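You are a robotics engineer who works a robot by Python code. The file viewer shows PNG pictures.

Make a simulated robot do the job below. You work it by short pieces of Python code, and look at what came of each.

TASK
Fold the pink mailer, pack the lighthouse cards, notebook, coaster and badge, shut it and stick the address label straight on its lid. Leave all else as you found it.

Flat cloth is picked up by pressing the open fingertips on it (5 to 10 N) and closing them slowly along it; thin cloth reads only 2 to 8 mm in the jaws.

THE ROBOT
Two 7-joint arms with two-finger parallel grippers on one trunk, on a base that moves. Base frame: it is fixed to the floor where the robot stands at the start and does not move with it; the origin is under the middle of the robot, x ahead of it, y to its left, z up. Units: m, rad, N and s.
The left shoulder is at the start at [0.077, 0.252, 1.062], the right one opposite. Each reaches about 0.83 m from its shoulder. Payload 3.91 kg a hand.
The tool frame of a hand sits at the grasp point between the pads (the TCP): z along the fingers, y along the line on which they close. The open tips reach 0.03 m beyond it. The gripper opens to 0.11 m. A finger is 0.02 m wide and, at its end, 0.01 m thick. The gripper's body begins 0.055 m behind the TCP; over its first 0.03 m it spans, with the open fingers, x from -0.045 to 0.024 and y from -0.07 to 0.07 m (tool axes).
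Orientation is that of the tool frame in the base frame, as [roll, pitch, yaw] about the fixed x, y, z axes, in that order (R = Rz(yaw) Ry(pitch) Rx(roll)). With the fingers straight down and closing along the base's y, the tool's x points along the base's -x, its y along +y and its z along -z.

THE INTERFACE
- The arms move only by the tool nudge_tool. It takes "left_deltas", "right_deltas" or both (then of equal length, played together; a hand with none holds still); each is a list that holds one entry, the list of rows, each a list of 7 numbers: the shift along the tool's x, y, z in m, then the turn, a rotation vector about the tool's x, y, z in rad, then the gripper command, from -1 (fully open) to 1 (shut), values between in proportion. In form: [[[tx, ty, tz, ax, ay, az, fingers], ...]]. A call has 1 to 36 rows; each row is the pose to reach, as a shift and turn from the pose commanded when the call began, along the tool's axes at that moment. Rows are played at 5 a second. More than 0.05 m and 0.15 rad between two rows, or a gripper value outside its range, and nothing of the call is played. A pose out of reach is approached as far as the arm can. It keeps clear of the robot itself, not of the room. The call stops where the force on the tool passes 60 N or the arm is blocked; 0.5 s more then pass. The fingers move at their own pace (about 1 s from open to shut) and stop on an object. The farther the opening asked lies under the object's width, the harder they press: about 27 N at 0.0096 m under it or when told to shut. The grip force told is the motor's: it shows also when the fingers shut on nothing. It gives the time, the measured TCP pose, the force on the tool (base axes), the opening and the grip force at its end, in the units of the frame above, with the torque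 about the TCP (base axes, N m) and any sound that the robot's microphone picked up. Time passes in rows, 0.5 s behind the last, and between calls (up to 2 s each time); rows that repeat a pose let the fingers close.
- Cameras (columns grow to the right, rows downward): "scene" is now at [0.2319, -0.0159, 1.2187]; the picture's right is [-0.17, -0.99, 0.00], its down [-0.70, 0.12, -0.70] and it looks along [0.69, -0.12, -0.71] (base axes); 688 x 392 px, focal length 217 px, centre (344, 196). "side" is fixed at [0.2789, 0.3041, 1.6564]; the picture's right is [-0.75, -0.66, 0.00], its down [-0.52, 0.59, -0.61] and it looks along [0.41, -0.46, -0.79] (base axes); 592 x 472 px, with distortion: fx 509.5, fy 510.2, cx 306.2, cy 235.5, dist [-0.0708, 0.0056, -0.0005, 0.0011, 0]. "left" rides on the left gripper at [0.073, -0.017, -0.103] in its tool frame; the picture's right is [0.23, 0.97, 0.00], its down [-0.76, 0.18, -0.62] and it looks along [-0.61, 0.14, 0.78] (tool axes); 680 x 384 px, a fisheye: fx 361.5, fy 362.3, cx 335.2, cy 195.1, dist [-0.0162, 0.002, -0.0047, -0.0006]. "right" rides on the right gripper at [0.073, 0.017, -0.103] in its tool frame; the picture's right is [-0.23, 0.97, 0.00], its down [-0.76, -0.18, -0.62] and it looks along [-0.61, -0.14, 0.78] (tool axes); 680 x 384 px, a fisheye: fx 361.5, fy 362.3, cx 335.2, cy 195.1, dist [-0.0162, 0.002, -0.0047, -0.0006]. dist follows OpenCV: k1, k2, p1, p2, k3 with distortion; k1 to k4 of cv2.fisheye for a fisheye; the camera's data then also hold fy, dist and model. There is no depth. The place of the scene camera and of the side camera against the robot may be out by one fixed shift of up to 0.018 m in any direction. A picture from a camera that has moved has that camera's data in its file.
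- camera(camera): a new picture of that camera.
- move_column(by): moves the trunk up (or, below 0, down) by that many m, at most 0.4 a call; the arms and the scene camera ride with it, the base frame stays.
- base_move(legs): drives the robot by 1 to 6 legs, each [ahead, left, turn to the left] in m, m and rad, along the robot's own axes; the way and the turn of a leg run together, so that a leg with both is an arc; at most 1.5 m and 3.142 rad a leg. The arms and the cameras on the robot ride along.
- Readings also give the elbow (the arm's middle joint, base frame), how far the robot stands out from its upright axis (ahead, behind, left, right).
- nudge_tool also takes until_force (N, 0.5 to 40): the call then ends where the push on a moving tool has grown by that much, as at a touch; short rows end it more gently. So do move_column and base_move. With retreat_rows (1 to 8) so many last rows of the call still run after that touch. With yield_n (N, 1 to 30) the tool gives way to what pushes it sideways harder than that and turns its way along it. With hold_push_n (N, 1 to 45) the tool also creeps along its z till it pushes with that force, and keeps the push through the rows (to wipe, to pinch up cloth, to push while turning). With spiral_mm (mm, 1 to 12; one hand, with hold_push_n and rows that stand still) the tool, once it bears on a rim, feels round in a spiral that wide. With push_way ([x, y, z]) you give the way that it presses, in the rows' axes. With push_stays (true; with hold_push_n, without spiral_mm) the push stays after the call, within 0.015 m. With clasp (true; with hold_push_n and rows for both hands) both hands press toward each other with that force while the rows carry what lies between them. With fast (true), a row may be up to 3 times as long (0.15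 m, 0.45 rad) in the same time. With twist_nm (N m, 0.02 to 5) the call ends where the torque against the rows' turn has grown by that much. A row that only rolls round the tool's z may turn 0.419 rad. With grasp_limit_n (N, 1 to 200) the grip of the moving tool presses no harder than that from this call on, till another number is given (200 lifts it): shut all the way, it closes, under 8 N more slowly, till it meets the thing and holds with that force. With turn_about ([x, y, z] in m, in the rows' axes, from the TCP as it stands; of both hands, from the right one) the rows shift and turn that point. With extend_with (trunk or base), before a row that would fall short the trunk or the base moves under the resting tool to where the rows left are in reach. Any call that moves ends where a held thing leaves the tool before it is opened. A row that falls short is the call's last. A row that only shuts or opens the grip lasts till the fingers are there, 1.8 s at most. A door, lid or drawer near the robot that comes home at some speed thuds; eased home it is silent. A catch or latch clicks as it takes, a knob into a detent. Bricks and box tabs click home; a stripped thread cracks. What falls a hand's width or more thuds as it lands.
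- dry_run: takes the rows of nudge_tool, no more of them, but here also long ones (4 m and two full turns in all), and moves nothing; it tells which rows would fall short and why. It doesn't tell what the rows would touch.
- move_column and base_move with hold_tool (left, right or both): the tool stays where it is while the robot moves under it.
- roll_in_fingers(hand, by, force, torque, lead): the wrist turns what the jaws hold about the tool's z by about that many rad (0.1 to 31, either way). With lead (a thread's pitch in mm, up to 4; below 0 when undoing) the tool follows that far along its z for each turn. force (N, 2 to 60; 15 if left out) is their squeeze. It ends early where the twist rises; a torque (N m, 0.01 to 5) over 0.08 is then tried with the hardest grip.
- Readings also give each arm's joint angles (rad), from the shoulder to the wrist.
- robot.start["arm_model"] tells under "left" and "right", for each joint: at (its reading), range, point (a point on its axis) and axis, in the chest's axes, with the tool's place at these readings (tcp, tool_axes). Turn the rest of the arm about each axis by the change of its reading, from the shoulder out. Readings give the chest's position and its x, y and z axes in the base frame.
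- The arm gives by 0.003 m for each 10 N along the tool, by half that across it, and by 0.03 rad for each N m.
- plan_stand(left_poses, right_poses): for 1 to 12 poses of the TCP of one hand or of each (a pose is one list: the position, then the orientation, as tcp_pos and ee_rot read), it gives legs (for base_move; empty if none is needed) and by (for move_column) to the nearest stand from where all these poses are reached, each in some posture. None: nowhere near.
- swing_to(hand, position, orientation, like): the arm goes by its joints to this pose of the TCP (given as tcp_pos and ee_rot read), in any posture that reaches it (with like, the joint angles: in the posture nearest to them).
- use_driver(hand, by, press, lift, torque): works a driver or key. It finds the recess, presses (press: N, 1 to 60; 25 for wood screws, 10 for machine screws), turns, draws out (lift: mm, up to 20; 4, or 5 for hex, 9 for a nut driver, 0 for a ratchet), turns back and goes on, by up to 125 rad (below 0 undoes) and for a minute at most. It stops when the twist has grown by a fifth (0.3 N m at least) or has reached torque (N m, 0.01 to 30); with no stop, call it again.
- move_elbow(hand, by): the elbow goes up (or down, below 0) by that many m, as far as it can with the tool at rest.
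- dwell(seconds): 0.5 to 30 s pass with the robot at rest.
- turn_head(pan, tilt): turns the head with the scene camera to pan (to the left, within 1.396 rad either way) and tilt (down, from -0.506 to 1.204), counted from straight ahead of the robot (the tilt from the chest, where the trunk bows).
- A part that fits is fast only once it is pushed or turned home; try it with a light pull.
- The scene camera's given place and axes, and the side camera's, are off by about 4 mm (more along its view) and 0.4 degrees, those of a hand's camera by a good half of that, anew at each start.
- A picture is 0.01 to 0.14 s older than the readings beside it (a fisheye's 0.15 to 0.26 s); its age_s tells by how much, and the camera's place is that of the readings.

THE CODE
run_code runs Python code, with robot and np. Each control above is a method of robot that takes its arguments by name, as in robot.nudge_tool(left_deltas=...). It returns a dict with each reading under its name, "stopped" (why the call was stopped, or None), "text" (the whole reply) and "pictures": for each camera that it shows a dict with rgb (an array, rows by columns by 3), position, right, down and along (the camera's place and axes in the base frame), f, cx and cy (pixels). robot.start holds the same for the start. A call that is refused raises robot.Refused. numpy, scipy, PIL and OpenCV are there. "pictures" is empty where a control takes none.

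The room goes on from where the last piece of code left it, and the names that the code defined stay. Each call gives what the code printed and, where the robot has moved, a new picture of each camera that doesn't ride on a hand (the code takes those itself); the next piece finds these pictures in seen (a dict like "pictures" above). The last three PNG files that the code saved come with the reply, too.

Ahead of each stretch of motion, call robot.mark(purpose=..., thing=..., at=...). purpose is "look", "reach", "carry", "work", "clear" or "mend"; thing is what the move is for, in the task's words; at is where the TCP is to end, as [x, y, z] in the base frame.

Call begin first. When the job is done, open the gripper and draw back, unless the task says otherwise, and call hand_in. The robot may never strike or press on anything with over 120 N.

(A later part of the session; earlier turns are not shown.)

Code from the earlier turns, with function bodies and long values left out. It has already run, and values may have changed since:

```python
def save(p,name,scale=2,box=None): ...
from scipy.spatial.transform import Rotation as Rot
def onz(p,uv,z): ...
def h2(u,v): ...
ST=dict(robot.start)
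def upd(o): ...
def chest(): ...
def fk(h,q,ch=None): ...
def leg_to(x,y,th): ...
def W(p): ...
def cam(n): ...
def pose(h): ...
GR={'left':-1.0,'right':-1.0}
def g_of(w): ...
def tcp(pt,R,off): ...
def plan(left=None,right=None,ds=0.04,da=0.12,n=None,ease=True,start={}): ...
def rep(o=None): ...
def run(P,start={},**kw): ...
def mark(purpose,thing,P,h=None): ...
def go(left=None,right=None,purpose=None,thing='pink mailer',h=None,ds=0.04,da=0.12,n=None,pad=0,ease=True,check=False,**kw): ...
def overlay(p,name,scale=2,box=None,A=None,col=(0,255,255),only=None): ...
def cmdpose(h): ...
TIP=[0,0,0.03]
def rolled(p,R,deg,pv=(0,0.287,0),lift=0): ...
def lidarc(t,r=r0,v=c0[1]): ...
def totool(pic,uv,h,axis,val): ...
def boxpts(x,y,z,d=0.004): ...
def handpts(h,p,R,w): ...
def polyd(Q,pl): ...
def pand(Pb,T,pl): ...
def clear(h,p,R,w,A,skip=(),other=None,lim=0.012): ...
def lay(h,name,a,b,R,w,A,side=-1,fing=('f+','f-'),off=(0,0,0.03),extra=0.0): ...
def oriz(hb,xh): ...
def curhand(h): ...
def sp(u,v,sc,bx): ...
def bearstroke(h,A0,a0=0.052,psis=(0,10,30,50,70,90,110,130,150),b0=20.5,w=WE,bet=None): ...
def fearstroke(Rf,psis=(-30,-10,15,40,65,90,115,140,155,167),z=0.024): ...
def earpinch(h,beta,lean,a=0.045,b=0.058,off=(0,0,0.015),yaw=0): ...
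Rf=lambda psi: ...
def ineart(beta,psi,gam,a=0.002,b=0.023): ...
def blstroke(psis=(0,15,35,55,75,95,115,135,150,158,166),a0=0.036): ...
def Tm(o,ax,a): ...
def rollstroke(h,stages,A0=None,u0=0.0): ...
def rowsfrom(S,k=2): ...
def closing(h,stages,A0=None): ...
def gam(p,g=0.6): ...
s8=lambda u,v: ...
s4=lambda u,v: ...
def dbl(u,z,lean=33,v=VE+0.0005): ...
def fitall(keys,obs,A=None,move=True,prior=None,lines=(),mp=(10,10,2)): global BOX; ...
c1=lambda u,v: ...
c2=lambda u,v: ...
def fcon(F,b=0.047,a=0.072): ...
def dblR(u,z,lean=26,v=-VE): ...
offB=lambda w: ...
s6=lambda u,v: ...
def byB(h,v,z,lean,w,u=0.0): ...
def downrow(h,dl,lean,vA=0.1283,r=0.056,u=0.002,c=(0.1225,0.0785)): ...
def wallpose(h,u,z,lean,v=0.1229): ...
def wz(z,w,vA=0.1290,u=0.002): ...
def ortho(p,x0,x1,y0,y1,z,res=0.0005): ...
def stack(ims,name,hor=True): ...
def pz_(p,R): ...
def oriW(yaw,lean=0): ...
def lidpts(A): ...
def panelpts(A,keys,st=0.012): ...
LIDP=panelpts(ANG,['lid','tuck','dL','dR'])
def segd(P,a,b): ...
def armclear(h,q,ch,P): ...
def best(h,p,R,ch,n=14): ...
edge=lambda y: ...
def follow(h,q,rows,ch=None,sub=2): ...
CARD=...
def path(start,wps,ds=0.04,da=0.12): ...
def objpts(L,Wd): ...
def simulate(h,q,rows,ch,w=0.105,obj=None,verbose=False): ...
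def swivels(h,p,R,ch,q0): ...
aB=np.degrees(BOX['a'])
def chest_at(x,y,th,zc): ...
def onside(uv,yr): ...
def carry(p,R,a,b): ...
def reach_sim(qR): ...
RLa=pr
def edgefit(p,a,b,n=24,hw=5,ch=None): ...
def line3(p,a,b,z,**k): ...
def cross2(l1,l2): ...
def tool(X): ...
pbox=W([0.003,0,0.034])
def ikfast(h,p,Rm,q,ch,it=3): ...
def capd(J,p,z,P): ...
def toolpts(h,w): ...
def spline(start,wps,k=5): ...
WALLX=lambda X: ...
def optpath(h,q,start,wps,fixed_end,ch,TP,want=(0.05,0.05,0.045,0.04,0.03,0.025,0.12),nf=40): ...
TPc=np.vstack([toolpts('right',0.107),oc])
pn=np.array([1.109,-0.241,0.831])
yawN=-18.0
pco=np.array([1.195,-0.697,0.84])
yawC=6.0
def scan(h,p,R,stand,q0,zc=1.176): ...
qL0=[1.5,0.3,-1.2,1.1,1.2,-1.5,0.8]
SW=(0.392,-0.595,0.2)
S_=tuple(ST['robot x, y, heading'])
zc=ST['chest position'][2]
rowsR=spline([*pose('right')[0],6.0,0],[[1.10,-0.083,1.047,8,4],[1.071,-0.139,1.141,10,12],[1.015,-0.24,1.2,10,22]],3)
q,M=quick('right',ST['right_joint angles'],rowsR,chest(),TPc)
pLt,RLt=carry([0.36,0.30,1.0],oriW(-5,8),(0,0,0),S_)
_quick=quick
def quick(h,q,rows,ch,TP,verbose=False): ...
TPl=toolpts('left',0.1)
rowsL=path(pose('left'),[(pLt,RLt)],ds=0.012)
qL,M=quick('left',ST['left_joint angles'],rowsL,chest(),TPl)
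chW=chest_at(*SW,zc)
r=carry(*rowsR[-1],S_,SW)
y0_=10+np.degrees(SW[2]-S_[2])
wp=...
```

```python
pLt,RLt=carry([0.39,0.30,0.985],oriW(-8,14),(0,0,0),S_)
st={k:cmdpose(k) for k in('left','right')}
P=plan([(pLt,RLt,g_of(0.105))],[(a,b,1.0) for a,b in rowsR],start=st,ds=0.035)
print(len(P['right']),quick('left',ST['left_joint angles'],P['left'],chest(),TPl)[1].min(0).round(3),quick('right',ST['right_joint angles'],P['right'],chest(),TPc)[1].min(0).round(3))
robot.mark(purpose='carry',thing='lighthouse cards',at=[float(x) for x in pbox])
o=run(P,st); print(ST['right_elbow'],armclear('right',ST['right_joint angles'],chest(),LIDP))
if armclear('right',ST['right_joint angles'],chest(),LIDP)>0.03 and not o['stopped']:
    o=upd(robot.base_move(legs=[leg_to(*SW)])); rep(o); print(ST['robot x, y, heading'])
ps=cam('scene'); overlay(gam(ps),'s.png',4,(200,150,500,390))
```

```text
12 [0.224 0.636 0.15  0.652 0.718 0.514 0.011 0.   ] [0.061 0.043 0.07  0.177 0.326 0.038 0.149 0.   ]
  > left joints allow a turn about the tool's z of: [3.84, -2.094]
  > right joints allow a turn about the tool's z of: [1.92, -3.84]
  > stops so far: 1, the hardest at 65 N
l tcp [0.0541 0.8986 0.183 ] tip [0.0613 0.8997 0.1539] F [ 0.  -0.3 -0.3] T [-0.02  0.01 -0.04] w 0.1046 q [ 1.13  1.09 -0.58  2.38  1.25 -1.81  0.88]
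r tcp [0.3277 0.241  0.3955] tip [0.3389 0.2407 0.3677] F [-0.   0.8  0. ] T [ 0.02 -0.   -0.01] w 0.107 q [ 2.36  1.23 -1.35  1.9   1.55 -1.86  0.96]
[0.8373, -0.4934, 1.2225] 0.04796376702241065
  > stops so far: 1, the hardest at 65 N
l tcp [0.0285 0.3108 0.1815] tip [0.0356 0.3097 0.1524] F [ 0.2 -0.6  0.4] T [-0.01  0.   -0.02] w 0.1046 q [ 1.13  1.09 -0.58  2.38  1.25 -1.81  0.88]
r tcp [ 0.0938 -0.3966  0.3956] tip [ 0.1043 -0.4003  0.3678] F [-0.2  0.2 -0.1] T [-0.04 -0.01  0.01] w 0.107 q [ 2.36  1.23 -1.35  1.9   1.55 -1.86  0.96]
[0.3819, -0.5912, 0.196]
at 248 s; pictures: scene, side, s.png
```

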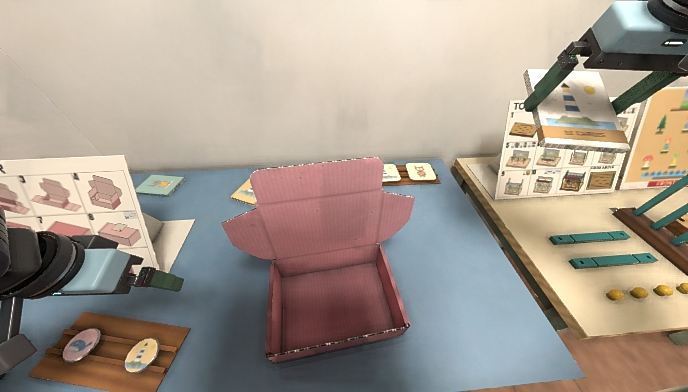

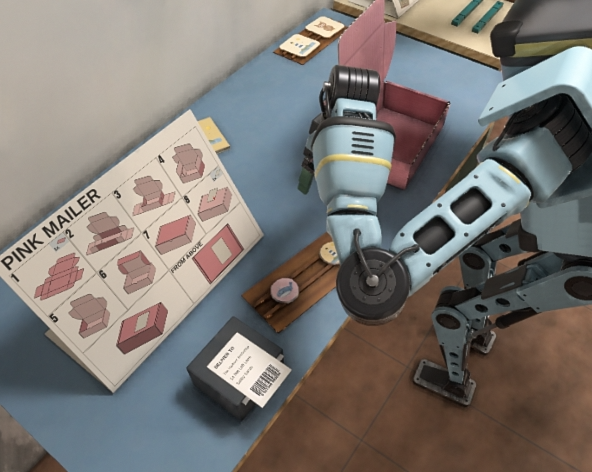

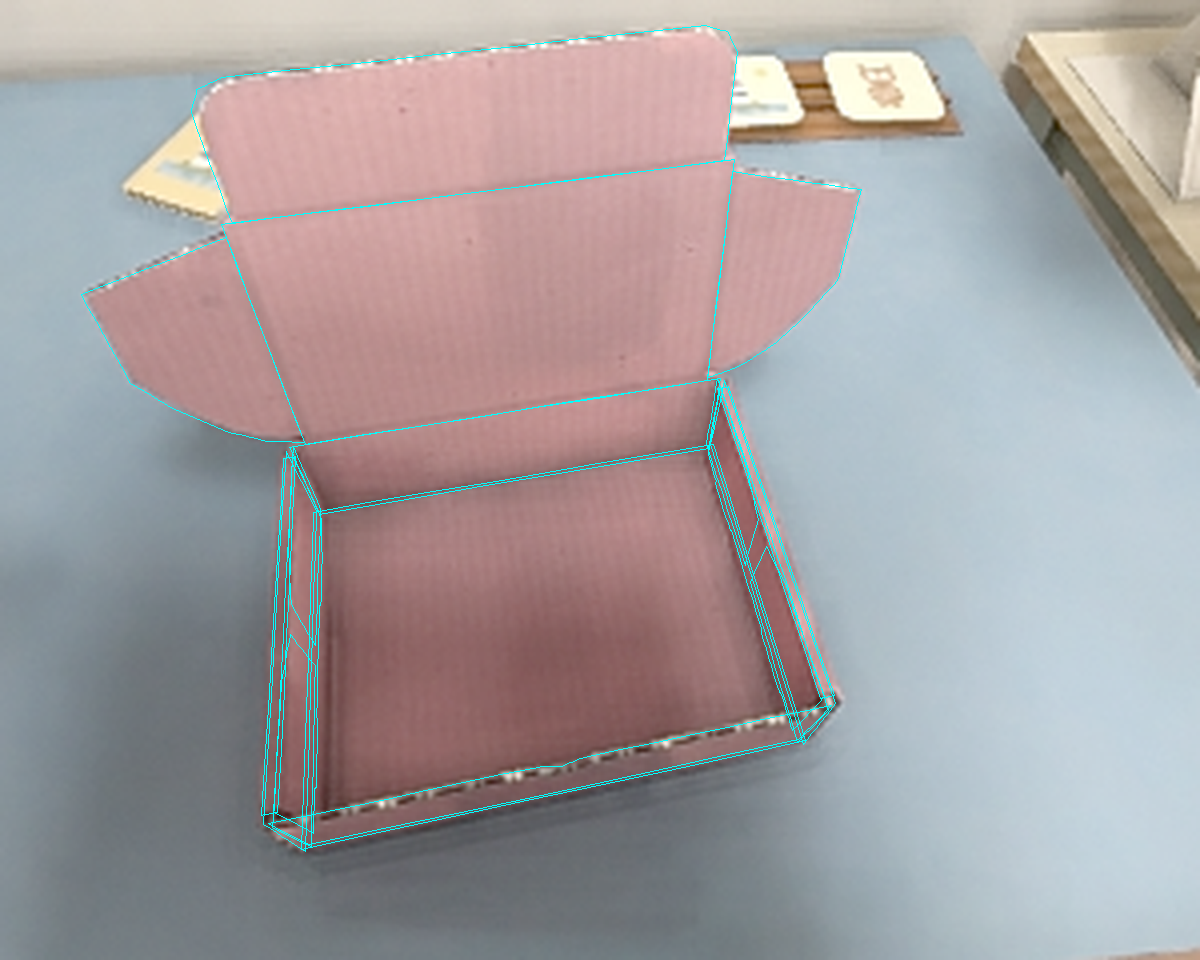

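```python
def yl(R):
    "yaw and lean of oriW that give R"
    x=R.apply([0,1,0]); yaw=np.degrees(np.arctan2(-x[0],x[1])); z=Rot.from_euler('z',-yaw,degrees=True).apply(R.apply([0,0,1])); return yaw,np.degrees(np.arctan2(z[0],-z[2]))
pbox=W([0.001,0,0.0312]); p,R=pose('right')
wp=[[0.865,-0.87,1.13,15,14],[0.80,-0.80,1.06,48,8],[0.745,-0.665,0.995,82,2],[*(pbox+[-0.004,-0.008,0.115]),aB+89,0],[*(pbox+[0,0,0.06]),aB+90,0],[*(pbox+[0,0,0.008]),aB+90,0]]
rows=spline([*p,*yl(R)],wp,4); st={'right':cmdpose('right')}
P=plan(None,[(a,b,1.0) for a,b in rows],start=st,ds=0.035,da=0.125)
Rb_=oriW(aB+90); P['right']+=[(pbox+[0,0,0.002],Rb_,1.0),(pbox,Rb_,1.0)]
q,M=quick('right',ST['right_joint angles'],P['right'],chest(),TPc); print(len(P['right']),M.min(0).round(3),M[:,3].round(3))
mark('carry','lighthouse cards',P,'right'); o=run(P,st)
pr=cam('right'); save(gam(pr),'r.png',2)
```

```text
22 [0.379 0.038 0.327 0.018 0.016 0.316 0.106 0.   ] [0.19  0.18  0.16  0.14  0.12  0.091 0.07  0.062 0.049 0.027 0.036 0.044 0.046 0.044 0.04  0.033 0.027 0.021 0.018 0.018 0.018 0.018]
  > right joints allow a turn about the tool's z of: [3.142, -3.142]
  > stops so far: 1, the hardest at 65 N
l tcp [0.0283 0.311  0.1814] tip [0.0355 0.3099 0.1523] F [-0.1  0.2  1.1] T [0.   0.02 0.02] w 0.1046 q [ 1.13  1.09 -0.58  2.38  1.25 -1.8   0.88]
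r tcp [ 0.0015 -0.002   0.0326] tip [ 0.0015 -0.0019  0.0026] F [-0.4  0.5 -1. ] T [-0.01 -0.02 -0.04] w 0.107 q [ 1.77  0.29 -1.79  1.93  1.27 -1.38  0.11]
at 253 s; pictures: scene, side, r.png
```

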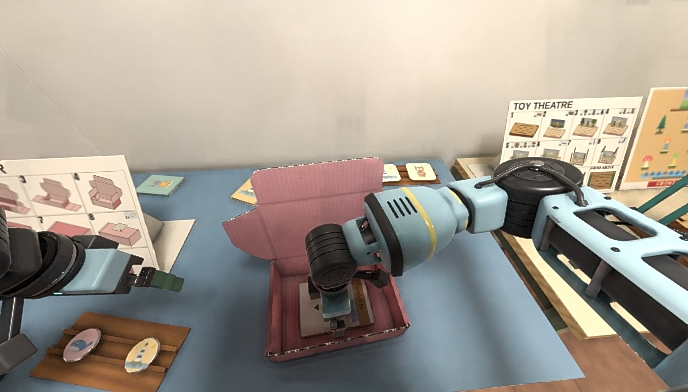

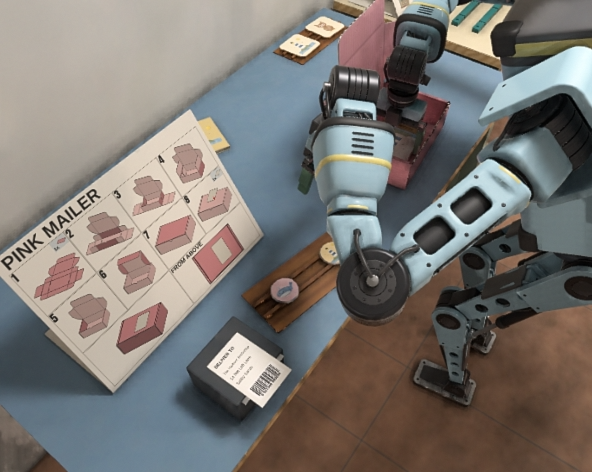

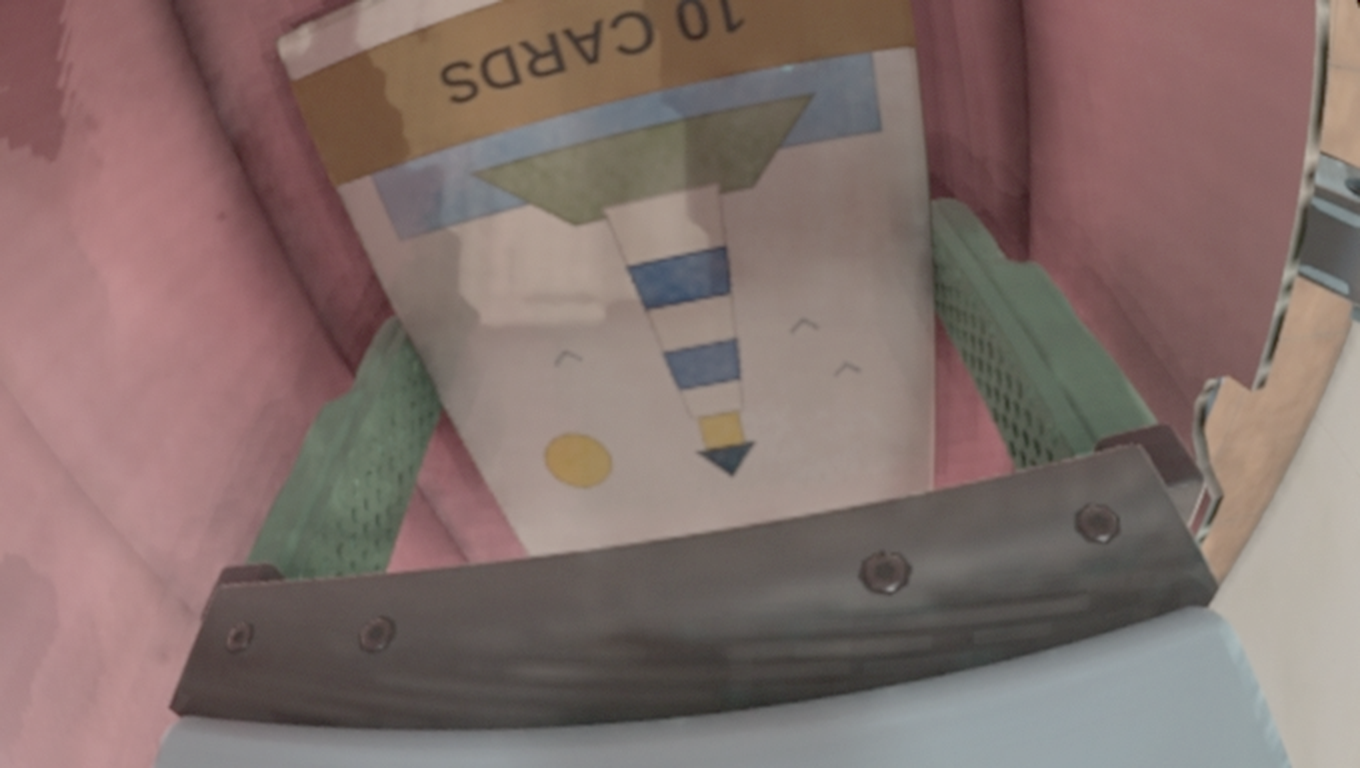

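```python
SC_=(0.507,-0.60,0.116); S_=tuple(ST['robot x, y, heading']); zc=ST['chest position'][2]
TPr=toolpts('right',0.11)
hR=carry(pco+[-0.02,0,0.085],oriW(yawC,10),SC_,S_); hL=carry(pn+[-0.008,0,0.09],oriW(yawN,2),SC_,S_); print(hR[0],yl(hR[1]),hL[0],yl(hL[1]))
p,R=pose('right'); p1=p-[0,0,0.002]
wpR=[[*(p1+[-0.002,0,0.07]),aB+90,0],[*(p1+[-0.006,-0.03,0.115]),aB+86,0],[0.75,-0.70,0.975,72,0],[0.81,-0.80,0.985,42,3],[0.93,-0.80,0.97,20,8],[1.01,-0.70,0.945,12,10],[*hR[0],*yl(hR[1])]]
rR=spline([*p1,*yl(R)],wpR,4)
pl_,Rl_=pose('left'); rL=spline([*pl_,*yl(Rl_)],[[0.80,-0.225,0.98,-8,8],[*hL[0],*yl(hL[1])]],6)
qR,M=quick('right',ST['right_joint angles'],rR,chest(),TPr); print(M.min(0).round(3),M[:,1].round(3),M[:,3].round(3))
qL,M=quick('left',ST['left_joint angles'],rL,chest(),TPl); print(M.min(0).round(3),M[:,0].round(3))
for f in np.linspace(0,1,4):
    s=tuple(np.array(S_)+(np.array(SC_)-S_)*f); ch=chest_at(*s,zc); r=carry(*hR,S_,s); l=carry(*hL,S_,s)
    print(round(f,2),r[0].round(2),quick('right',qR,[r],ch,TPr)[1][0,:7].round(3),l[0].round(2),quick('left',qL,[l],ch,TPl)[1][0,:7].round(3))
chC=chest_at(*SC_,zc)
_=quick('right',qR,path(r,[(pco,oriW(yawC,10))],0.03),chC,TPr,True); _=quick('left',qL,path(l,[(pn,oriW(yawN,0))],0.03),chC,TPl,True)
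```

```text
[ 1.0555 -0.6344  0.925 ] (np.float64(10.583662361046583), np.float64(10.0)) [ 0.9453 -0.1858  0.921 ] (np.float64(-13.41633763895342), np.float64(2.0000000000000004))
[0.386 0.04  0.371 0.016 0.015 0.191 0.11  0.   ] [0.04  0.043 0.046 0.055 0.065 0.071 0.077 0.079 0.084 0.092 0.1   0.103 0.106 0.109 0.109 0.102 0.094 0.087 0.084 0.084 0.083 0.075 0.065 0.062 0.069 0.081
 0.073 0.061] [0.016 0.021 0.023 0.032 0.037 0.042 0.05  0.05  0.055 0.059 0.069 0.077 0.085 0.094 0.092 0.077 0.063 0.044 0.035 0.042 0.046 0.046 0.046 0.026 0.018 0.031
 0.051 0.071]
[0.021 0.095 0.018 0.052 0.136 0.224 0.106 0.   ] [0.192 0.174 0.155 0.138 0.121 0.104 0.086 0.069 0.052 0.038 0.027 0.021]
0.0 [ 1.06 -0.63  0.92] [0.484 0.06  0.469 0.071 0.152 0.191 0.649] [ 0.95 -0.19  0.92] [0.021 0.129 0.018 0.143 0.199 0.224 0.259]
0.33 [ 1.1  -0.66  0.92] [0.513 0.092 0.499 0.106 0.179 0.154 0.649] [ 1.   -0.2   0.92] [0.024 0.121 0.058 0.151 0.222 0.173 0.259]
0.67 [ 1.14 -0.68  0.92] [0.543 0.121 0.531 0.142 0.209 0.117 0.649] [ 1.05 -0.22  0.92] [0.025 0.114 0.086 0.174 0.253 0.122 0.259]
1.0 [ 1.17 -0.7   0.92] [0.574 0.152 0.564 0.179 0.243 0.081 0.649] [ 1.1  -0.24  0.92] [0.026 0.104 0.127 0.209 0.282 0.072 0.259]
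[ 1.182 -0.697  0.897] [ 0.92 -0.9   1.13] [ 1.86  0.37 -1.61  1.06  1.39 -1.31  0.73] [0.575 0.14  0.57  0.187 0.235 0.074 0.697 0.   ]
[ 1.188 -0.697  0.868] [ 0.92 -0.89  1.11] [ 1.82  0.33 -1.62  0.97  1.38 -1.26  0.69] [0.578 0.128 0.578 0.196 0.23  0.067 0.736 0.   ]
[ 1.195 -0.697  0.84 ] [ 0.92 -0.87  1.1 ] [ 1.77  0.29 -1.62  0.87  1.38 -1.21  0.63] [0.581 0.114 0.583 0.205 0.229 0.061 0.689 0.   ]
[ 1.103 -0.241  0.898] [ 0.8  -0.18  1.05] [ 1.55  0.49 -0.92  1.07  1.02 -1.71 -0.02] [0.027 0.098 0.136 0.212 0.273 0.069 0.299 0.   ]
[ 1.105 -0.241  0.876] [ 0.8  -0.18  1.05] [ 1.53  0.47 -0.93  1.02  1.01 -1.67 -0.04] [0.029 0.091 0.145 0.216 0.267 0.067 0.34  0.   ]
[ 1.107 -0.241  0.853] [ 0.8  -0.19  1.04] [ 1.51  0.44 -0.95  0.96  1.   -1.62 -0.07] [0.032 0.083 0.155 0.221 0.261 0.064 0.384 0.   ]
[ 1.109 -0.241  0.831] [ 0.8  -0.2   1.04] [ 1.5   0.41 -0.96  0.88  0.98 -1.58 -0.1 ] [0.037 0.074 0.166 0.226 0.258 0.061 0.43  0.   ]
at 253 s; pictures: none, as the robot has not moved
```

```python
SC_=(0.511,-0.63,0.10)
hR=(np.array([1.035,-0.70,0.94]),oriW(12,10)); hL=(np.array([0.945,-0.225,0.93]),oriW(-12.5,2))
wpR=[[*(p1+[-0.002,0,0.07]),aB+90,0],[*(p1+[-0.006,-0.03,0.115]),aB+86,0],[0.75,-0.70,0.975,72,0],[0.815,-0.81,0.985,42,3],[0.94,-0.805,0.965,20,8],[*hR[0],*yl(hR[1])]]
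rR=spline([*p1,*yl(R)],wpR,4)
rL=spline([*pl_,*yl(Rl_)],[[0.81,-0.222,0.975,-8,8],[*hL[0],*yl(hL[1])]],6)
P=plan([(a,b,g_of(0.105)) for a,b in rL],[(a,b,-1.0) for a,b in rR],start={'left':(pl_,Rl_),'right':(p1,R)},ds=0.04,da=0.125)
P['right']=[(p1,R,1.0),(p1,R,-1.0),(p1+[0,0,0.008],R,-1.0)]+[(a,b,-1.0) for a,b,_ in P['right'][0:] if a[2]>p1[2]+0.015]
P['left']=[(pl_,Rl_,GR['left'])]*(len(P['right'])-len(P['left']))+P['left']
qR,M=quick('right',ST['right_joint angles'],P['right'],chest(),TPr); print(len(P['right']),M.min(0).round(3),M[:,3].round(3))
qL,M=quick('left',ST['left_joint angles'],P['left'],chest(),TPl); print(M.min(0).round(3))
for f in np.linspace(0,1,4):
    s=tuple(np.array(S_)+(np.array(SC_)-S_)*f); ch=chest_at(*s,zc); r=carry(*hR,S_,s); l=carry(*hL,S_,s)
    print(round(f,2),r[0].round(2),quick('right',qR,[r],ch,TPr)[1][0,:7].round(3),l[0].round(2),quick('left',qL,[l],ch,TPl)[1][0,:7].round(3))
chC=chest_at(*SC_,zc)
_=quick('right',qR,path(r,[(pco+[-0.005,0,0.04],oriW(yawC,12)),(pco,oriW(yawC,12))],0.04),chC,TPr,True); _=quick('left',qL,path(l,[(pn+[0,0,0.04],oriW(yawN,0)),(pn,oriW(yawN,0))],0.04),chC,TPl,True)
```

```text
23 [0.381 0.039 0.368 0.016 0.014 0.218 0.113 0.   ] [0.016 0.016 0.016 0.016 0.016 0.017 0.023 0.034 0.042 0.049 0.056 0.068 0.08  0.097 0.092 0.072 0.048 0.047 0.056 0.066 0.047 0.03  0.039]
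[0.058 0.092 0.039 0.054 0.136 0.23  0.119 0.   ]
0.0 [ 1.03 -0.7   0.94] [0.546 0.09  0.528 0.039 0.161 0.218 0.631] [ 0.94 -0.22  0.93] [0.06  0.107 0.051 0.106 0.171 0.23  0.223]
0.33 [ 1.07 -0.73  0.94] [0.585 0.128 0.569 0.078 0.191 0.184 0.631] [ 1.   -0.26  0.93] [0.063 0.091 0.1   0.113 0.195 0.178 0.223]
0.67 [ 1.11 -0.77  0.94] [0.625 0.167 0.61  0.124 0.226 0.15  0.631] [ 1.05 -0.29  0.93] [0.07  0.078 0.147 0.147 0.231 0.126 0.223]
1.0 [ 1.15 -0.8   0.94] [0.667 0.207 0.651 0.171 0.266 0.117 0.631] [ 1.11 -0.32  0.93] [0.073 0.062 0.193 0.19  0.257 0.076 0.223]
[ 1.161 -0.774  0.924] [ 0.9  -0.99  1.14] [ 1.9   0.53 -1.6   1.29  1.39 -1.35  0.76] [0.642 0.19  0.63  0.17  0.251 0.104 0.661 0.   ]
[ 1.171 -0.746  0.908] [ 0.91 -0.96  1.13] [ 1.88  0.44 -1.61  1.19  1.38 -1.32  0.77] [0.618 0.173 0.61  0.175 0.24  0.091 0.692 0.   ]
[ 1.182 -0.719  0.893] [ 0.92 -0.93  1.12] [ 1.85  0.35 -1.61  1.07  1.36 -1.28  0.76] [0.595 0.153 0.59  0.185 0.233 0.078 0.723 0.   ]
[ 1.191 -0.697  0.873] [ 0.92 -0.9   1.11] [ 1.82  0.25 -1.62  0.94  1.35 -1.25  0.73] [0.577 0.133 0.578 0.194 0.23  0.067 0.654 0.   ]
[ 1.195 -0.697  0.84 ] [ 0.92 -0.88  1.09] [ 1.77  0.21 -1.63  0.85  1.35 -1.19  0.69] [0.579 0.118 0.581 0.202 0.226 0.063 0.613 0.   ]
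[ 1.107 -0.292  0.909] [ 0.81 -0.21  1.06] [ 1.55  0.49 -0.92  1.12  1.03 -1.74  0.04] [0.062 0.067 0.174 0.199 0.257 0.071 0.265 0.   ]
[ 1.108 -0.264  0.888] [ 0.8  -0.21  1.05] [ 1.54  0.51 -0.93  1.05  1.03 -1.7  -0.04] [0.051 0.07  0.16  0.209 0.262 0.066 0.31  0.   ]
[ 1.109 -0.241  0.866] [ 0.8  -0.2   1.05] [ 1.52  0.51 -0.93  0.96  1.02 -1.65 -0.11] [0.042 0.07  0.153 0.222 0.267 0.061 0.362 0.   ]
[ 1.109 -0.241  0.831] [ 0.8  -0.21  1.04] [ 1.49  0.49 -0.94  0.9   1.   -1.57 -0.14] [0.046 0.061 0.166 0.226 0.258 0.061 0.435 0.   ]
at 253 s; pictures: none, as the robot has not moved
```

```python
k=6
PA={'right':P['right'][:k]}; mark('clear','lighthouse cards',PA,'right'); o=run(PA,{'right':(p,R)})
PB={h:P[h][k:] for h in P}; print(np.linalg.norm(PB['left'][0][0]-pl_))
st={'left':pose('left'),'right':pose('right')}
PB=plan([(a,b,g_of(0.105)) for a,b in rL],[(a,b,-1.0) for a,b,_ in PB['right']],start=st,ds=0.04,da=0.125)
robot.mark(purpose='reach',thing='lighthouse notebook and coaster',at=[float(x) for x in pn])
o=run(PB,st)
cl=[armclear(h,ST[h+'_joint angles'],chest(),X) for h in('left','right') for X in(CARD,LIDP)]; print(np.round(cl,3))
ps=cam('scene'); save(gam(ps),'s.png',4,(200,150,500,390))
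if min(cl)>0.035 and not o['stopped']:
    o=upd(robot.base_move(legs=[leg_to(*SC_)])); rep(o); print(ST['robot x, y, heading'],ST['left_tcp_pos'],ST['right_tcp_pos'])
LA=cam('left'); RA2=cam('right'); save(LA,'l.png',2); save(RA2,'r.png',2)
```

```text
> right joints allow a turn about the tool's z of: [3.142, -3.142]
  > stops so far: 1, the hardest at 65 N
l tcp [0.0283 0.3108 0.1815] tip [0.0354 0.3097 0.1524] F [-0.4  0.6 -0.7] T [ 0.01  0.01 -0.01] w 0.1046 q [ 1.13  1.09 -0.58  2.38  1.25 -1.8   0.88]
r tcp [ 0.0001 -0.0009  0.0706] tip [ 0.0002 -0.0011  0.0406] F [0.  0.2 0.6] T [ 0.03 -0.01 -0.03] w 0.1101 q [ 1.83  0.3  -1.74  1.97  1.35 -1.44  0.12]
0.059257319468214484
  > left joints allow a turn about the tool's z of: [3.142, -3.142]
  > right joints allow a turn about the tool's z of: [2.269, -3.665]
  > stops so far: 1, the hardest at 65 N
l tcp [0.2589 0.268  0.1272] tip [0.2599 0.2674 0.0972] F [-0.2 -0.3  0.5] T [-0.03  0.02 -0.03] w 0.1046 q [ 1.62  0.52 -1.04  1.2   1.14 -1.72  0.14]
r tcp [ 0.2526 -0.2183  0.1348] tip [ 0.2578 -0.2184  0.1053] F [-1.5  0.6 -0.1] T [-0.    0.03  0.  ] w 0.1101 q [ 1.92  0.62 -1.59  1.37  1.41 -1.38  0.76]
[0.06  0.113 0.548 0.091]
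  > stops so far: 1, the hardest at 65 N
l tcp [0.3977 0.1419 0.1271] tip [0.3986 0.1412 0.0971] F [ 0.8 -0.4  0.6] T [0.02 0.02 0.01] w 0.1046 q [ 1.62  0.52 -1.04  1.19  1.14 -1.72  0.14]
r tcp [ 0.3427 -0.3409  0.1347] tip [ 0.3477 -0.3414  0.1051] F [-0.8 -1.1  0.2] T [ 0.    0.01 -0.03] w 0.1101 q [ 1.92  0.62 -1.59  1.37  1.41 -1.38  0.76]
[0.5119, -0.6375, 0.098] [1.1054, -0.3199, 0.9304] [1.1496, -0.8038, 0.938]
at 260 s; pictures: scene, side, s.png, l.png, r.png
```

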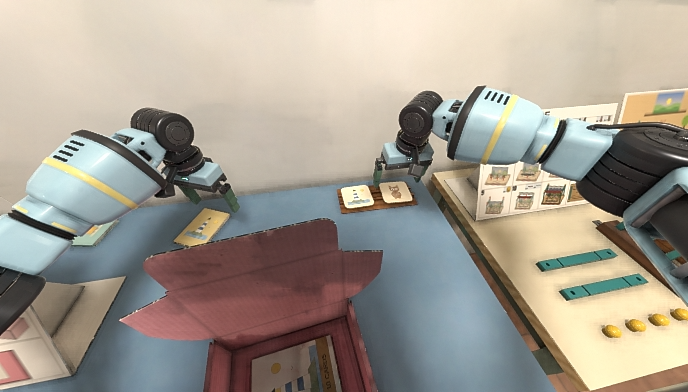

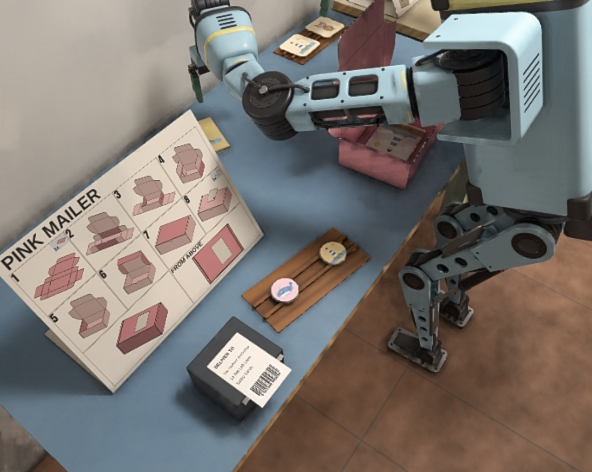

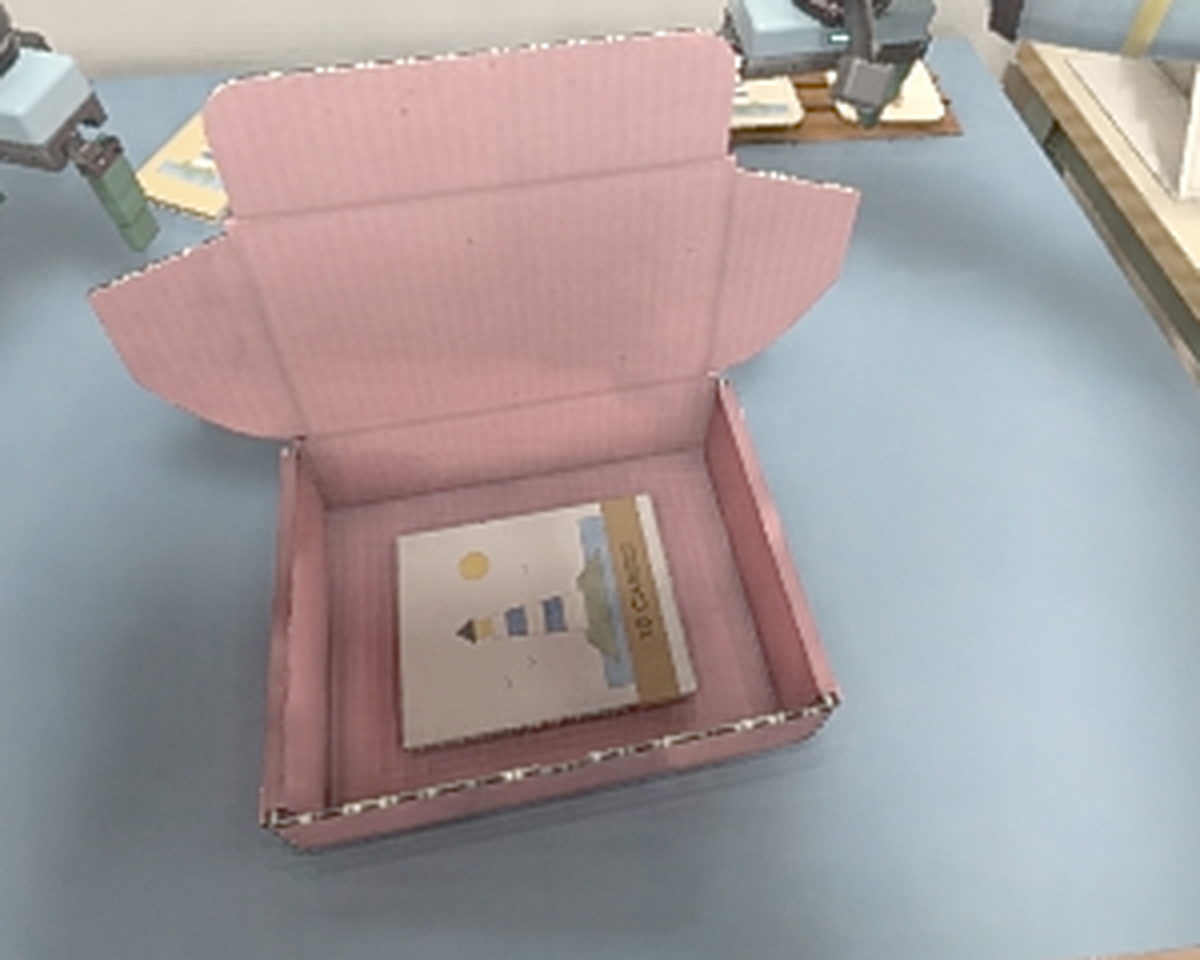

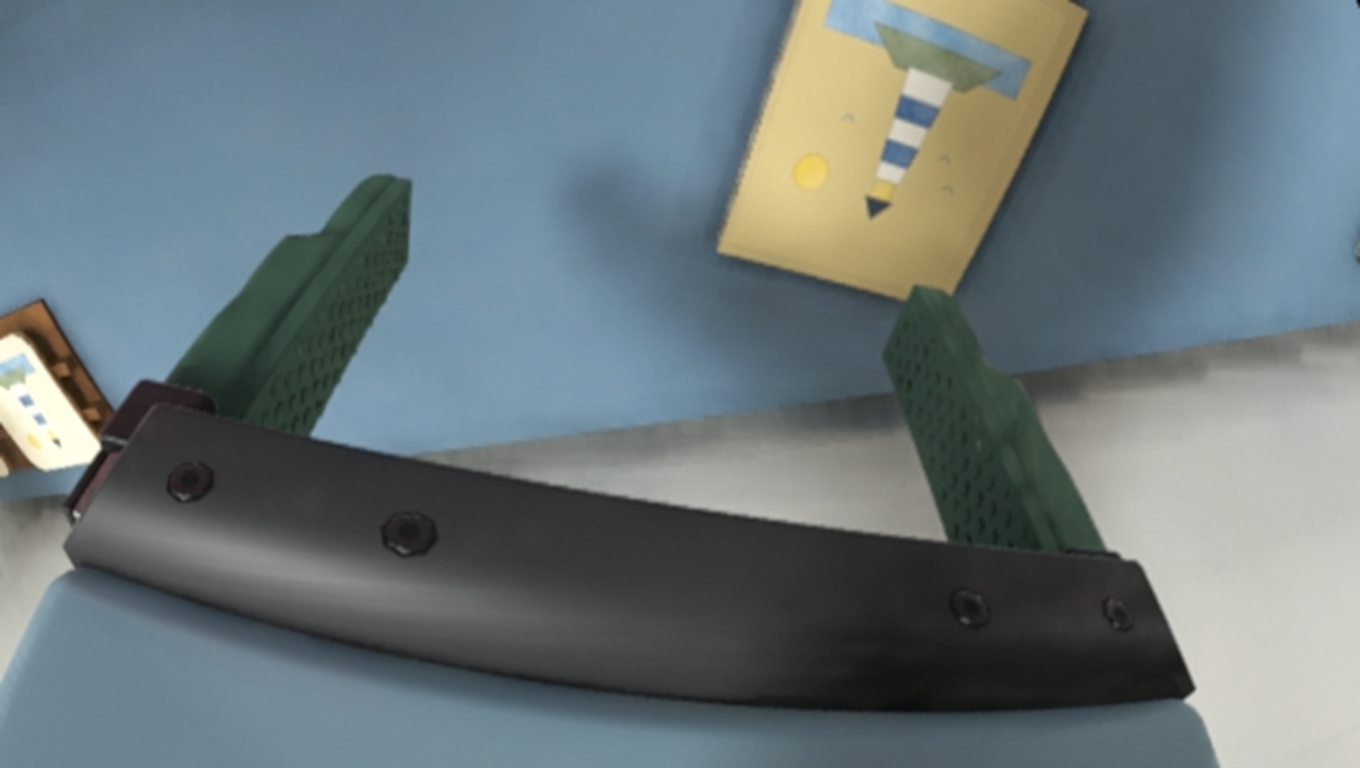

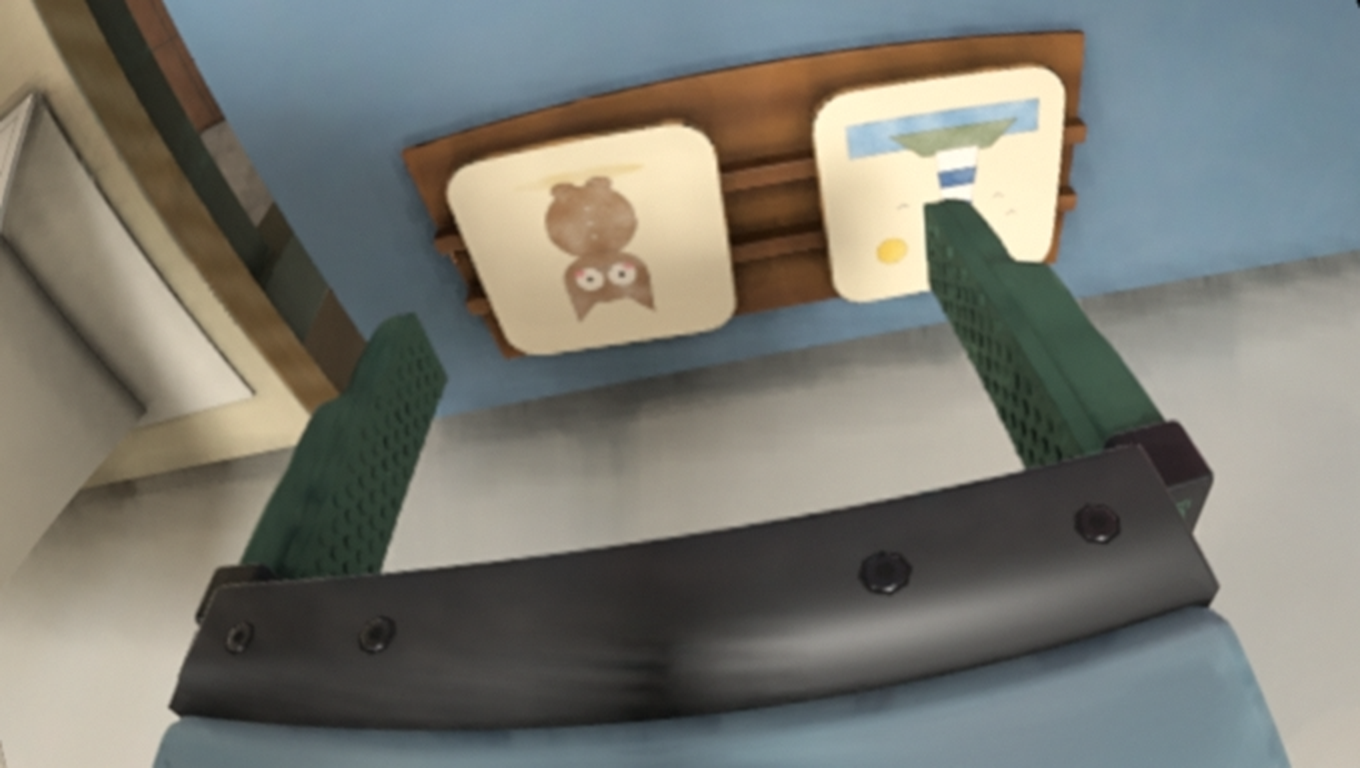

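```python
ps=cam('scene'); pd3=cam('side')
for z in (0.809,0.812):
    L=[line3(LA,h2(*a),h2(*b),z,ch=[1,0,0],hw=4) for a,b in [((795,2),(718,250)),((1087,14),(956,285)),((718,250),(900,295))]]
    A_,B_=cross2(L[0],L[2]),cross2(L[1],L[2]); print(z,A_.round(4),B_.round(4),round(np.linalg.norm(A_-B_),4),[round(np.degrees(np.arctan2(l[1][1],l[1][0])),1) for l in L],onz(LA,h2(1087,14),z).round(4))
for z in (0.815,0.820):
    stack([ortho(p_,1.12,1.27,-0.80,-0.61,z,0.0004) for p_ in (RA2,ps,pd3)],'a%d.png'%(z*1000))
stack([ortho(p_,1.12,1.27,-0.80,-0.61,0.815,0.0004) for p_ in (LA,RLa)],'b.png')
```

```text
0.809 [ 1.1529 -0.3067] [ 1.1825 -0.2211] 0.0906 [np.float64(-18.9), np.float64(-19.4), np.float64(70.9)] [[ 1.065  -0.1797  0.809 ]]
0.812 [ 1.1512 -0.3068] [ 1.1804 -0.2223] 0.0894 [np.float64(-18.9), np.float64(-19.4), np.float64(70.9)] [[ 1.0645 -0.1815  0.812 ]]
at 260 s; pictures: a815.png, a820.png, b.png
```

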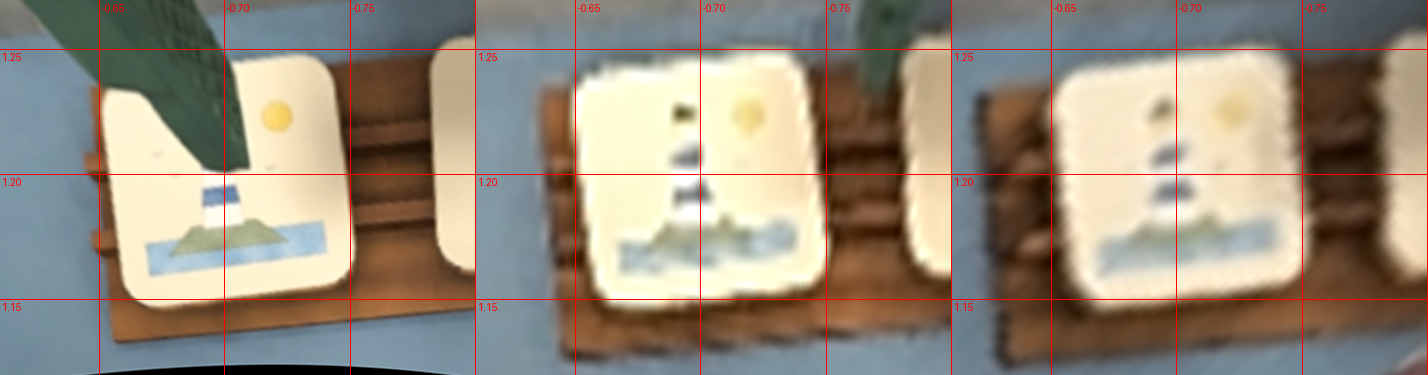

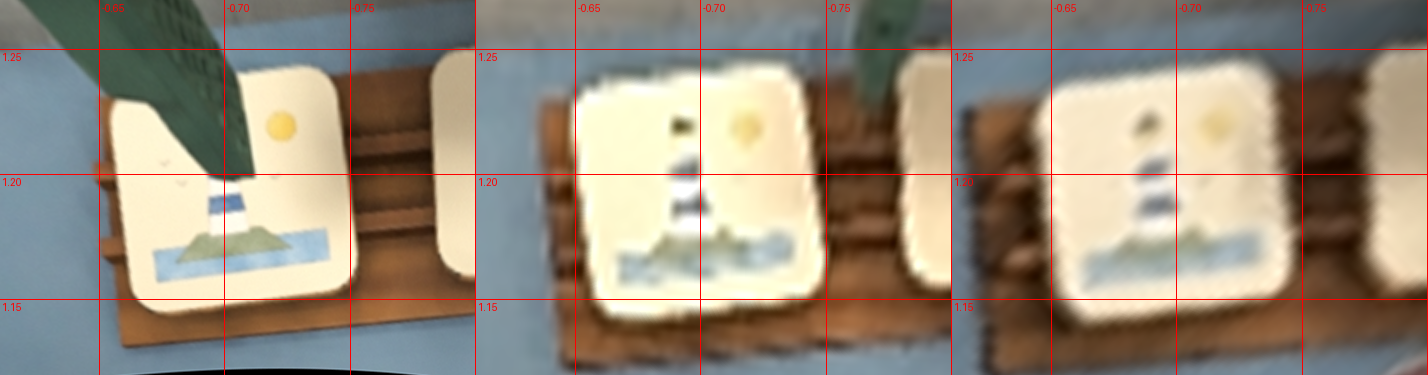

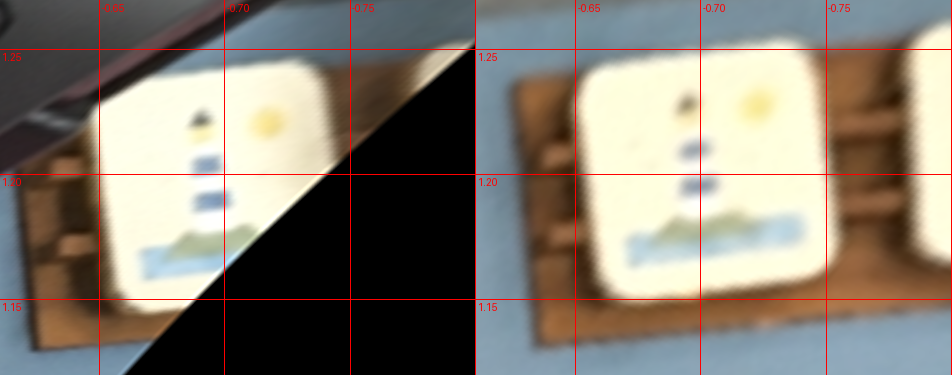

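```python
Rn=oriW(-19.1,0); pn=np.array([1.1086,-0.2437,0.8315]); Rco=oriW(6.8,8); pco=tcp([1.198,-0.7015,0.808],Rco,TIP)
wl=[(pn+[0,-0.012,0.05],Rn,-1.0),(pn+[0,0,0.018],Rn,-1.0)]; wr=[(pco+[-0.006,-0.012,0.05],Rco,-1.0),(pco+[0,0,0.016],Rco,-1.0)]
P=go(wl,wr,check=True,ds=0.03)
for h,T_ in(('left',TPl),('right',TPr)): print(quick(h,ST[h+'_joint angles'],P[h],chest(),T_)[1].min(0).round(3))
o=go(wl,wr,purpose='reach',thing='lighthouse notebook and coaster',ds=0.03)
LB=cam('left'); RB2=cam('right'); save(gam(LB),'l.png',2); save(gam(RB2),'r.png',2)
print(ST['left_tcp_pos'],ST['right_tcp_pos'],ST['chest position'])
```

```text
5 rows
every row is in reach
[0.044 0.072 0.157 0.194 0.256 0.061 0.306 0.   ]
[0.587 0.122 0.588 0.172 0.236 0.06  0.578 0.   ]
  > left joints allow a turn about the tool's z of: [2.793, -3.84]
  > right joints allow a turn about the tool's z of: [2.443, -3.491]
  > stops so far: 1, the hardest at 65 N
l tcp [0.4155 0.2144 0.0455] tip [0.4156 0.2144 0.0155] F [ 0.7 -0.2 -0.3] T [-0.02  0.01  0.  ] w 0.1077 q [ 1.54  0.53 -1.05  0.95  1.1  -1.57 -0.12]
r tcp [ 0.4059 -0.2516  0.0511] tip [ 0.4101 -0.252   0.0214] F [-0.2 -0.1 -0.3] T [0.02 0.04 0.04] w 0.1101 q [ 1.78  0.18 -1.57  0.78  1.37 -1.28  0.6 ]
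[1.1081, -0.2453, 0.8488] [1.1934, -0.7035, 0.8544] [0.5465, -0.6318, 1.1758]
at 262 s; pictures: scene, side, l.png, r.png
```

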